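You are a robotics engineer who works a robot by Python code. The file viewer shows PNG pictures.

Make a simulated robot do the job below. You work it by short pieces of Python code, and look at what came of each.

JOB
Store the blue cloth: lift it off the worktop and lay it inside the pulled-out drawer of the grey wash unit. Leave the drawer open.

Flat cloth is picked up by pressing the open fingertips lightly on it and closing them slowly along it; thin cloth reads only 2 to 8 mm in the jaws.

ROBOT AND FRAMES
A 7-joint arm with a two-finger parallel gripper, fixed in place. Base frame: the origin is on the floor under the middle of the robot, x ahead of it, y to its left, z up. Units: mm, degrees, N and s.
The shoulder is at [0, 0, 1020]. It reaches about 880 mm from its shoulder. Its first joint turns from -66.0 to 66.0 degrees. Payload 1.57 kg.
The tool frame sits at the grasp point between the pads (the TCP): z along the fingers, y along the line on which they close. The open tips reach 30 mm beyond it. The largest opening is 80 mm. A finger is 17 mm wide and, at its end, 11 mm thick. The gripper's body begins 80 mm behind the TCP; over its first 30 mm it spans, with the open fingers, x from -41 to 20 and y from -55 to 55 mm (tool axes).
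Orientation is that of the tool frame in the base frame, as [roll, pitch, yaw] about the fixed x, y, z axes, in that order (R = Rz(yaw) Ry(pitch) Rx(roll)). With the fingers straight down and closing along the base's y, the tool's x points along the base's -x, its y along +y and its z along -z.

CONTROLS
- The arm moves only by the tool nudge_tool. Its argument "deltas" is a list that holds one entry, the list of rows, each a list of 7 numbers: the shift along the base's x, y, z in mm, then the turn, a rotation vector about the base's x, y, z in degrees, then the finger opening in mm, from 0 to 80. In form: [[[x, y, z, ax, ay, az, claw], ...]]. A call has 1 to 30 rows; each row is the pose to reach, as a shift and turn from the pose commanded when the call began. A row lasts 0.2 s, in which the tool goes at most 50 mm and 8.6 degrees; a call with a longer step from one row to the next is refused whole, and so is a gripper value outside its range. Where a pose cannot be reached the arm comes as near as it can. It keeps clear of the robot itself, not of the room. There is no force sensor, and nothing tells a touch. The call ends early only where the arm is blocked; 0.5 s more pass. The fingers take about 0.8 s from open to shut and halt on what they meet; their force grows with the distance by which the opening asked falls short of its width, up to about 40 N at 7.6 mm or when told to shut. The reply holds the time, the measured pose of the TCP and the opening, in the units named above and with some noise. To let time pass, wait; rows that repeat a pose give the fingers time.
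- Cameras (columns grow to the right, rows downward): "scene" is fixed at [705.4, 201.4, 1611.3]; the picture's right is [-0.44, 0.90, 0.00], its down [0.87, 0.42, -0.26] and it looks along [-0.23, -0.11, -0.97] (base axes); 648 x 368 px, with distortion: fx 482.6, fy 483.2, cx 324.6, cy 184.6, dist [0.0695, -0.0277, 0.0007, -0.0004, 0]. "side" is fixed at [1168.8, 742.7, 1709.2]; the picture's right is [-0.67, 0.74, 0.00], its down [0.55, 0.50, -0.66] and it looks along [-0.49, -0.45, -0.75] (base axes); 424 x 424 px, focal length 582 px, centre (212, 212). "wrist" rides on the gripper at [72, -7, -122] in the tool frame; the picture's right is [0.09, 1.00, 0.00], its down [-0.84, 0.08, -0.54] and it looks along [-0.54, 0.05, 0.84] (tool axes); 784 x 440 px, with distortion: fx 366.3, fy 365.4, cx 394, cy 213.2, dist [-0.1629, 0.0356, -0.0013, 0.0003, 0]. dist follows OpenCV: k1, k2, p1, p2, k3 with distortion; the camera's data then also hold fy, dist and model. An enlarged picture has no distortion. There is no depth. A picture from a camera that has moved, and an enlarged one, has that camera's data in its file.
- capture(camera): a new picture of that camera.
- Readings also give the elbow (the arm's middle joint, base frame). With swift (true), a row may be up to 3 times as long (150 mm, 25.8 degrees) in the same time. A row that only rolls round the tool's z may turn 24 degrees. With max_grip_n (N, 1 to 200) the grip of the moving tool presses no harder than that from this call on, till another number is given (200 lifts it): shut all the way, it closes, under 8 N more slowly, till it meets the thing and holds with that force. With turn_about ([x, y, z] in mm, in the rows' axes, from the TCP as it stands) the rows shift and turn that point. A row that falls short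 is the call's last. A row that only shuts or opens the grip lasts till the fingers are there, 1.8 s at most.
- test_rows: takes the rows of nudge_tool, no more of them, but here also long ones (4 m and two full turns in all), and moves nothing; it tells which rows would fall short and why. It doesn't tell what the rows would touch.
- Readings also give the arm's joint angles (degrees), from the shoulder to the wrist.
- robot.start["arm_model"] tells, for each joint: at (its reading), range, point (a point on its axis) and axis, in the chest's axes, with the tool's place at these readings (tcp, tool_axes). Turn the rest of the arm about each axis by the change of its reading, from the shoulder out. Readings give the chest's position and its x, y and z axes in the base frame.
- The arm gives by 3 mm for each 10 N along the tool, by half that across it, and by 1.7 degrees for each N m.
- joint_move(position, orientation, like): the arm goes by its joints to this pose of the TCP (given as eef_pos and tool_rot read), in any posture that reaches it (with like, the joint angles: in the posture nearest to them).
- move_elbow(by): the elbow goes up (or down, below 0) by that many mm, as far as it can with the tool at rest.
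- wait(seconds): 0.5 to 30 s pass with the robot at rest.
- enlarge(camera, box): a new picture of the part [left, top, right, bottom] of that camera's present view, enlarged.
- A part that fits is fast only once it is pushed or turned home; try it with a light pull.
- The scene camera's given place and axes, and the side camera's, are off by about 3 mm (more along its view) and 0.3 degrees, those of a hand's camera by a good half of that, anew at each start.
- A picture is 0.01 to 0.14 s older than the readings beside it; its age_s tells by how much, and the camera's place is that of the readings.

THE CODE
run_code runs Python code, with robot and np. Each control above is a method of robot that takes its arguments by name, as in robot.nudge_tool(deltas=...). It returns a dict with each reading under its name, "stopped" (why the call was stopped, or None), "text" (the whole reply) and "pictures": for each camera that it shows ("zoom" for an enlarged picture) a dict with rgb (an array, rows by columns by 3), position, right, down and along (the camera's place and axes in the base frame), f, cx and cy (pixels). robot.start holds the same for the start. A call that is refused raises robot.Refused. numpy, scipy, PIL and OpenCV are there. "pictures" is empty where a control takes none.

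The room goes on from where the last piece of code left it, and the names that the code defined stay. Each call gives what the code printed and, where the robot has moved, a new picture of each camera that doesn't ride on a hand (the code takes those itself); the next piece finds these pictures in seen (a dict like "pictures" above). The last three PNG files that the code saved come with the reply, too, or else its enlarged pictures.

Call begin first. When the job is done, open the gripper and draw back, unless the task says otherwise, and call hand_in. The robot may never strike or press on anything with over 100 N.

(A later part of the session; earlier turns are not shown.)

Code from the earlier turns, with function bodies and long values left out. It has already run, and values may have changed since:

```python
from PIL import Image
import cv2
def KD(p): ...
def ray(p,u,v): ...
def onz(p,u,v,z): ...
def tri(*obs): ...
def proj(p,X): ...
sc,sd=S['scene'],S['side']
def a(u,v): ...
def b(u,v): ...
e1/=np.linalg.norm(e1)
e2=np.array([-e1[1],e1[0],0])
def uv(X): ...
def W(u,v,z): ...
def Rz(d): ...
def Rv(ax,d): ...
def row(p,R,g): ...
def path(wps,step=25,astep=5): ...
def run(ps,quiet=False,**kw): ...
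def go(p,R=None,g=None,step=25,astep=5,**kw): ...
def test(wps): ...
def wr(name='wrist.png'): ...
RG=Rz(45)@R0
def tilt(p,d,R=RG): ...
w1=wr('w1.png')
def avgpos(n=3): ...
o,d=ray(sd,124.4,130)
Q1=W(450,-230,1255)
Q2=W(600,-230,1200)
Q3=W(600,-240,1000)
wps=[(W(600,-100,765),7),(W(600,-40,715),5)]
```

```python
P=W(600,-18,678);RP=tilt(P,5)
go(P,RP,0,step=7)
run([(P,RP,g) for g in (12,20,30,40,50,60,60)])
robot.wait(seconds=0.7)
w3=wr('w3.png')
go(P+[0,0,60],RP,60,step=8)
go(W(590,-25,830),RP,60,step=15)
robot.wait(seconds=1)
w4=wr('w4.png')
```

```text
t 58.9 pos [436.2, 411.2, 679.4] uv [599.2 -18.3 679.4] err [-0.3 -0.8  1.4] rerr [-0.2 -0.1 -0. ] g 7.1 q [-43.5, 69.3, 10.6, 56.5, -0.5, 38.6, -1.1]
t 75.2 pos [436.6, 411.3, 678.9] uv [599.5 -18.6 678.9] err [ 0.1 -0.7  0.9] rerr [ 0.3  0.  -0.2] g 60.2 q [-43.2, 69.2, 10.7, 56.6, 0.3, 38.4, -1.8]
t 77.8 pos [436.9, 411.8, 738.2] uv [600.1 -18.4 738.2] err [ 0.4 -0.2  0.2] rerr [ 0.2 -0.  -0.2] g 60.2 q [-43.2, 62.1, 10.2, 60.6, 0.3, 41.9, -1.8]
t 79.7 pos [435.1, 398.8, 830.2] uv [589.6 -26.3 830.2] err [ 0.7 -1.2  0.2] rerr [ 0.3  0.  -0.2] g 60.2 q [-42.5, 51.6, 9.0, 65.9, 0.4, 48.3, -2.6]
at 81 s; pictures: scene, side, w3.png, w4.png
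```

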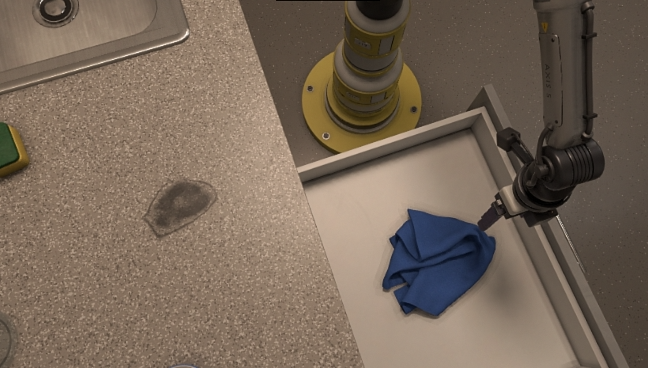

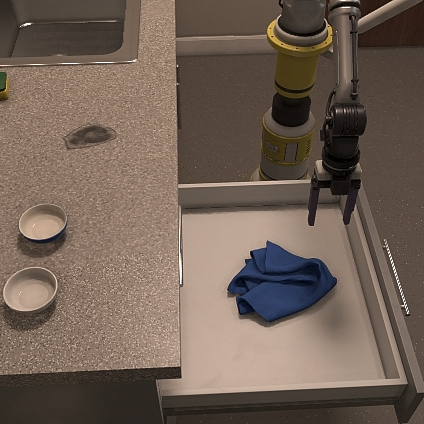

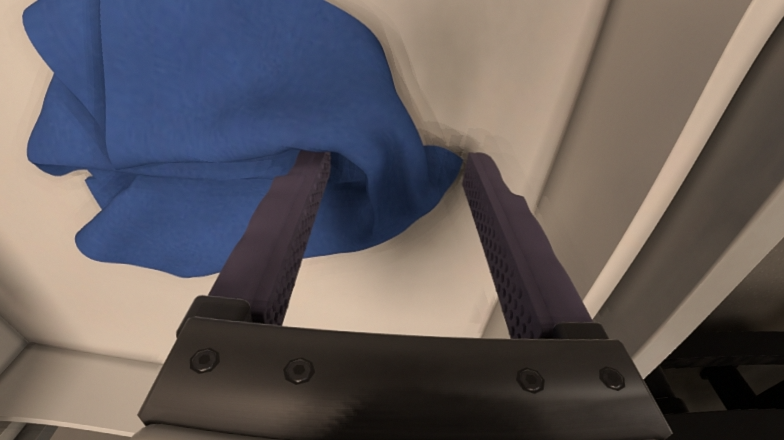

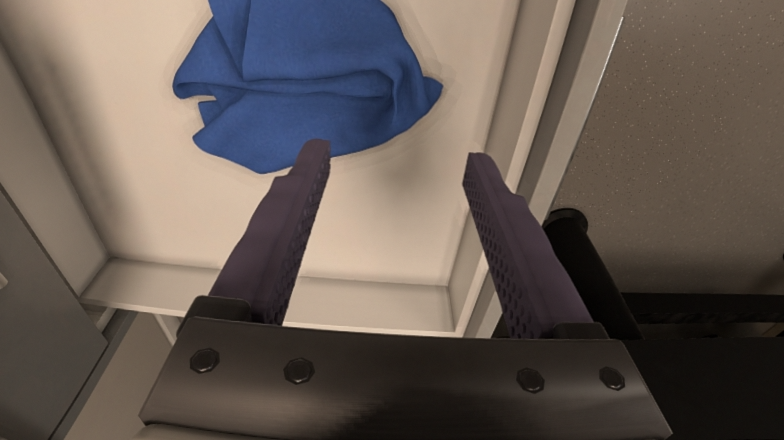

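```python
go(W(430,-20,960),RG,80,step=20)
robot.wait(seconds=2)
w5=wr('w5.png')
za=robot.enlarge(camera='scene',box=[350,195,530,325])['pictures']['zoom']
zb=robot.enlarge(camera='side',box=[215,215,350,350])['pictures']['zoom']
Image.fromarray(za['rgb']).save('za.png');Image.fromarray(zb['rgb']).save('zb.png')
n1=robot.capture(camera='scene')['pictures']['scene'];n2=robot.capture(camera='side')['pictures']['side']
def mask(p):
    im=cv2.GaussianBlur(p['rgb'],(3,3),0).astype(int);return im[...,2]>im[...,0]+10
views=[n1,n2,w1 if False else w5,w4]
U,V,Z=np.meshgrid(np.arange(450,760,5),np.arange(-280,50,5),np.arange(620,730,4),indexing='ij')
X=U.reshape(-1,1)*e1+V.reshape(-1,1)*e2+Z.reshape(-1,1)*np.array([0,0,1.])
ok=np.ones(len(X),bool)
for p in views[:2]:
    q=np.round(proj(p,X)).astype(int);m=mask(p)
    ins=(q[:,0]>=0)&(q[:,0]<m.shape[1])&(q[:,1]>=0)&(q[:,1]<m.shape[0])
    ok&=ins;ok[ins]&=m[q[ins,1],q[ins,0]]
print('hull u',U.ravel()[ok].min(),U.ravel()[ok].max(),'v',V.ravel()[ok].min(),V.ravel()[ok].max())
bl=np.hstack([cv2.addWeighted(sd['rgb'],.5,n2['rgb'],.5,0)[:368],cv2.addWeighted(sc['rgb'],.5,n1['rgb'],.5,0)])
Image.fromarray(bl).save('blend.png')
```

```text
t 83.2 pos [318.4, 288.4, 962.5] uv [429.  -21.7 962.5] err [ 0.5 -1.9  2.5] rerr [ 0.1 -0.2 -0.1] g 78.5 q [-42.2, 18.8, 12.8, 95.8, -0.1, 52.4, -2.6]
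hull u 500 710 v -230 10
at 85 s; pictures: scene, side, za.png, zb.png, blend.png
```

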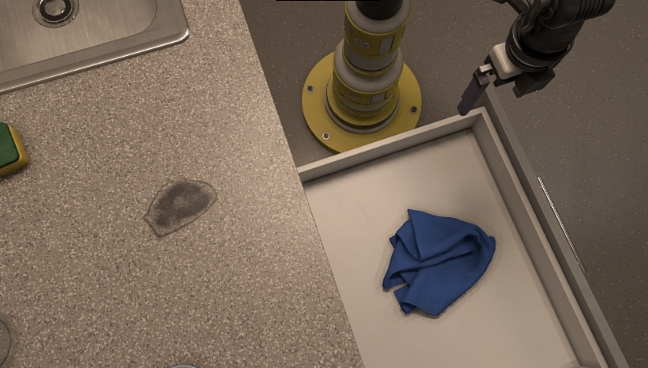

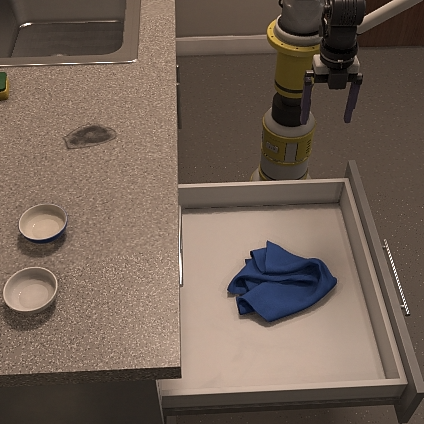

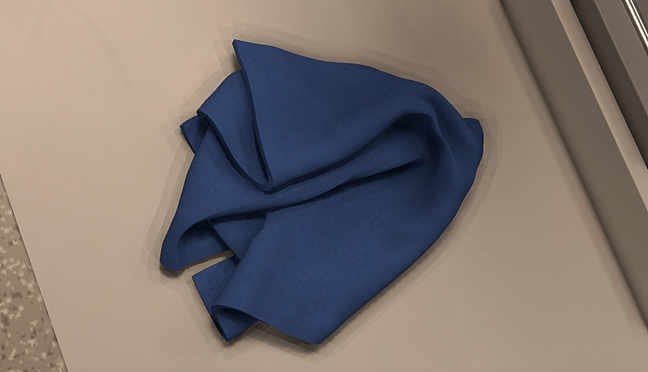

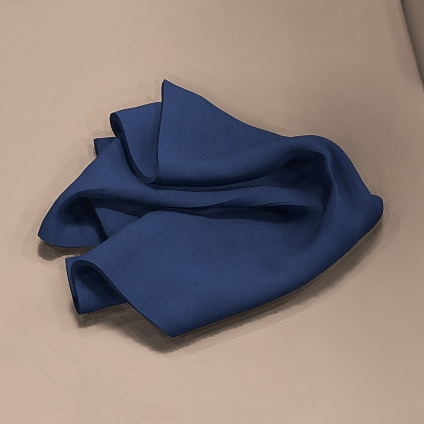

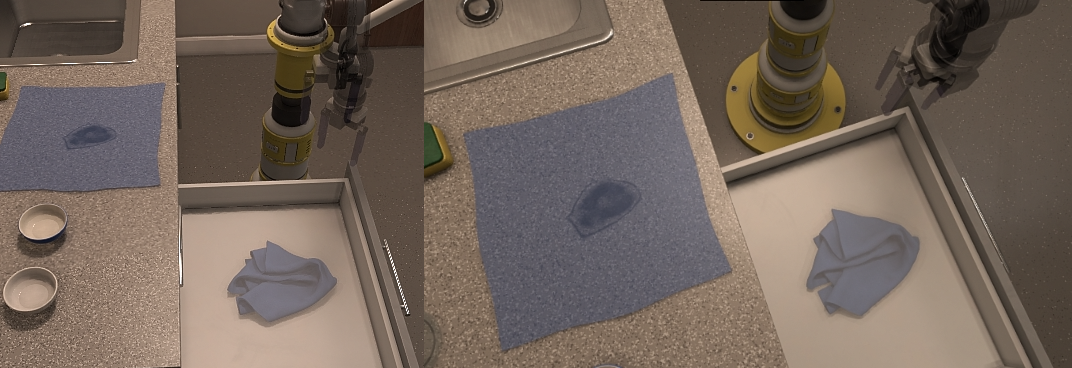

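```python
for n,x,y in [('corner',(234,40),(164,80)),('ridge',(425,105),(315,145)),('fold',(268,188),(150,180)),('hem',(318,344),(172,336)),('tip',(480,122),(381,199))]:
    X,e=tri((za,*x),(zb,*y));print(n,uv(X),e)
print(robot.wait(seconds=1)['text'])
```

```text
corner [ 502.6 -130.3  642.2] [0.9, 0.9]
ridge [591.8 -34.3 675.7] [2.9, 2.9]
fold [ 608.5 -152.5  664.3] [2.1, 2.1]
hem [ 716.  -150.   633.4] [0.8, 0.8]
tip [613.3  13.  636.2] [1.2, 1.2]
t: 86.2
eef_pos: [318.7, 288.6, 962.0]
tool_rot: [-179.9, 0.1, -135.1]
grip_width: 78.5
joint angles: [-42.2, 19.0, 12.8, 95.6, -0.1, 52.5, -2.6]
elbow: [134.3, 121.6, 1336.8]
chest position: [0.1, -0.5, 1020.4]
chest axes: [[1.0, 0.0, 0.0], [0.0, 1.0, 0.0], [0.0, 0.0, 1.0]]
at 86 s; pictures: scene, side
```

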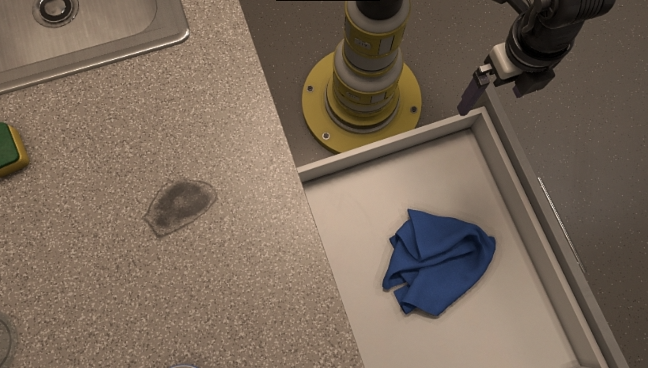

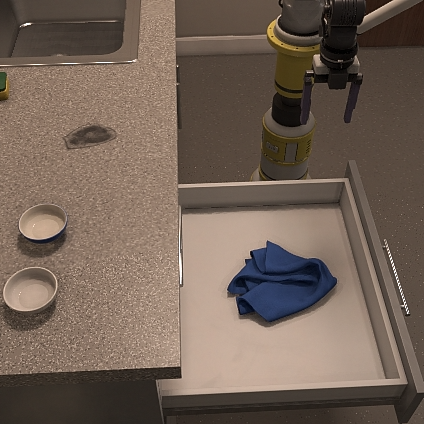

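Request:
hand_in()

```text
Handed in.
```

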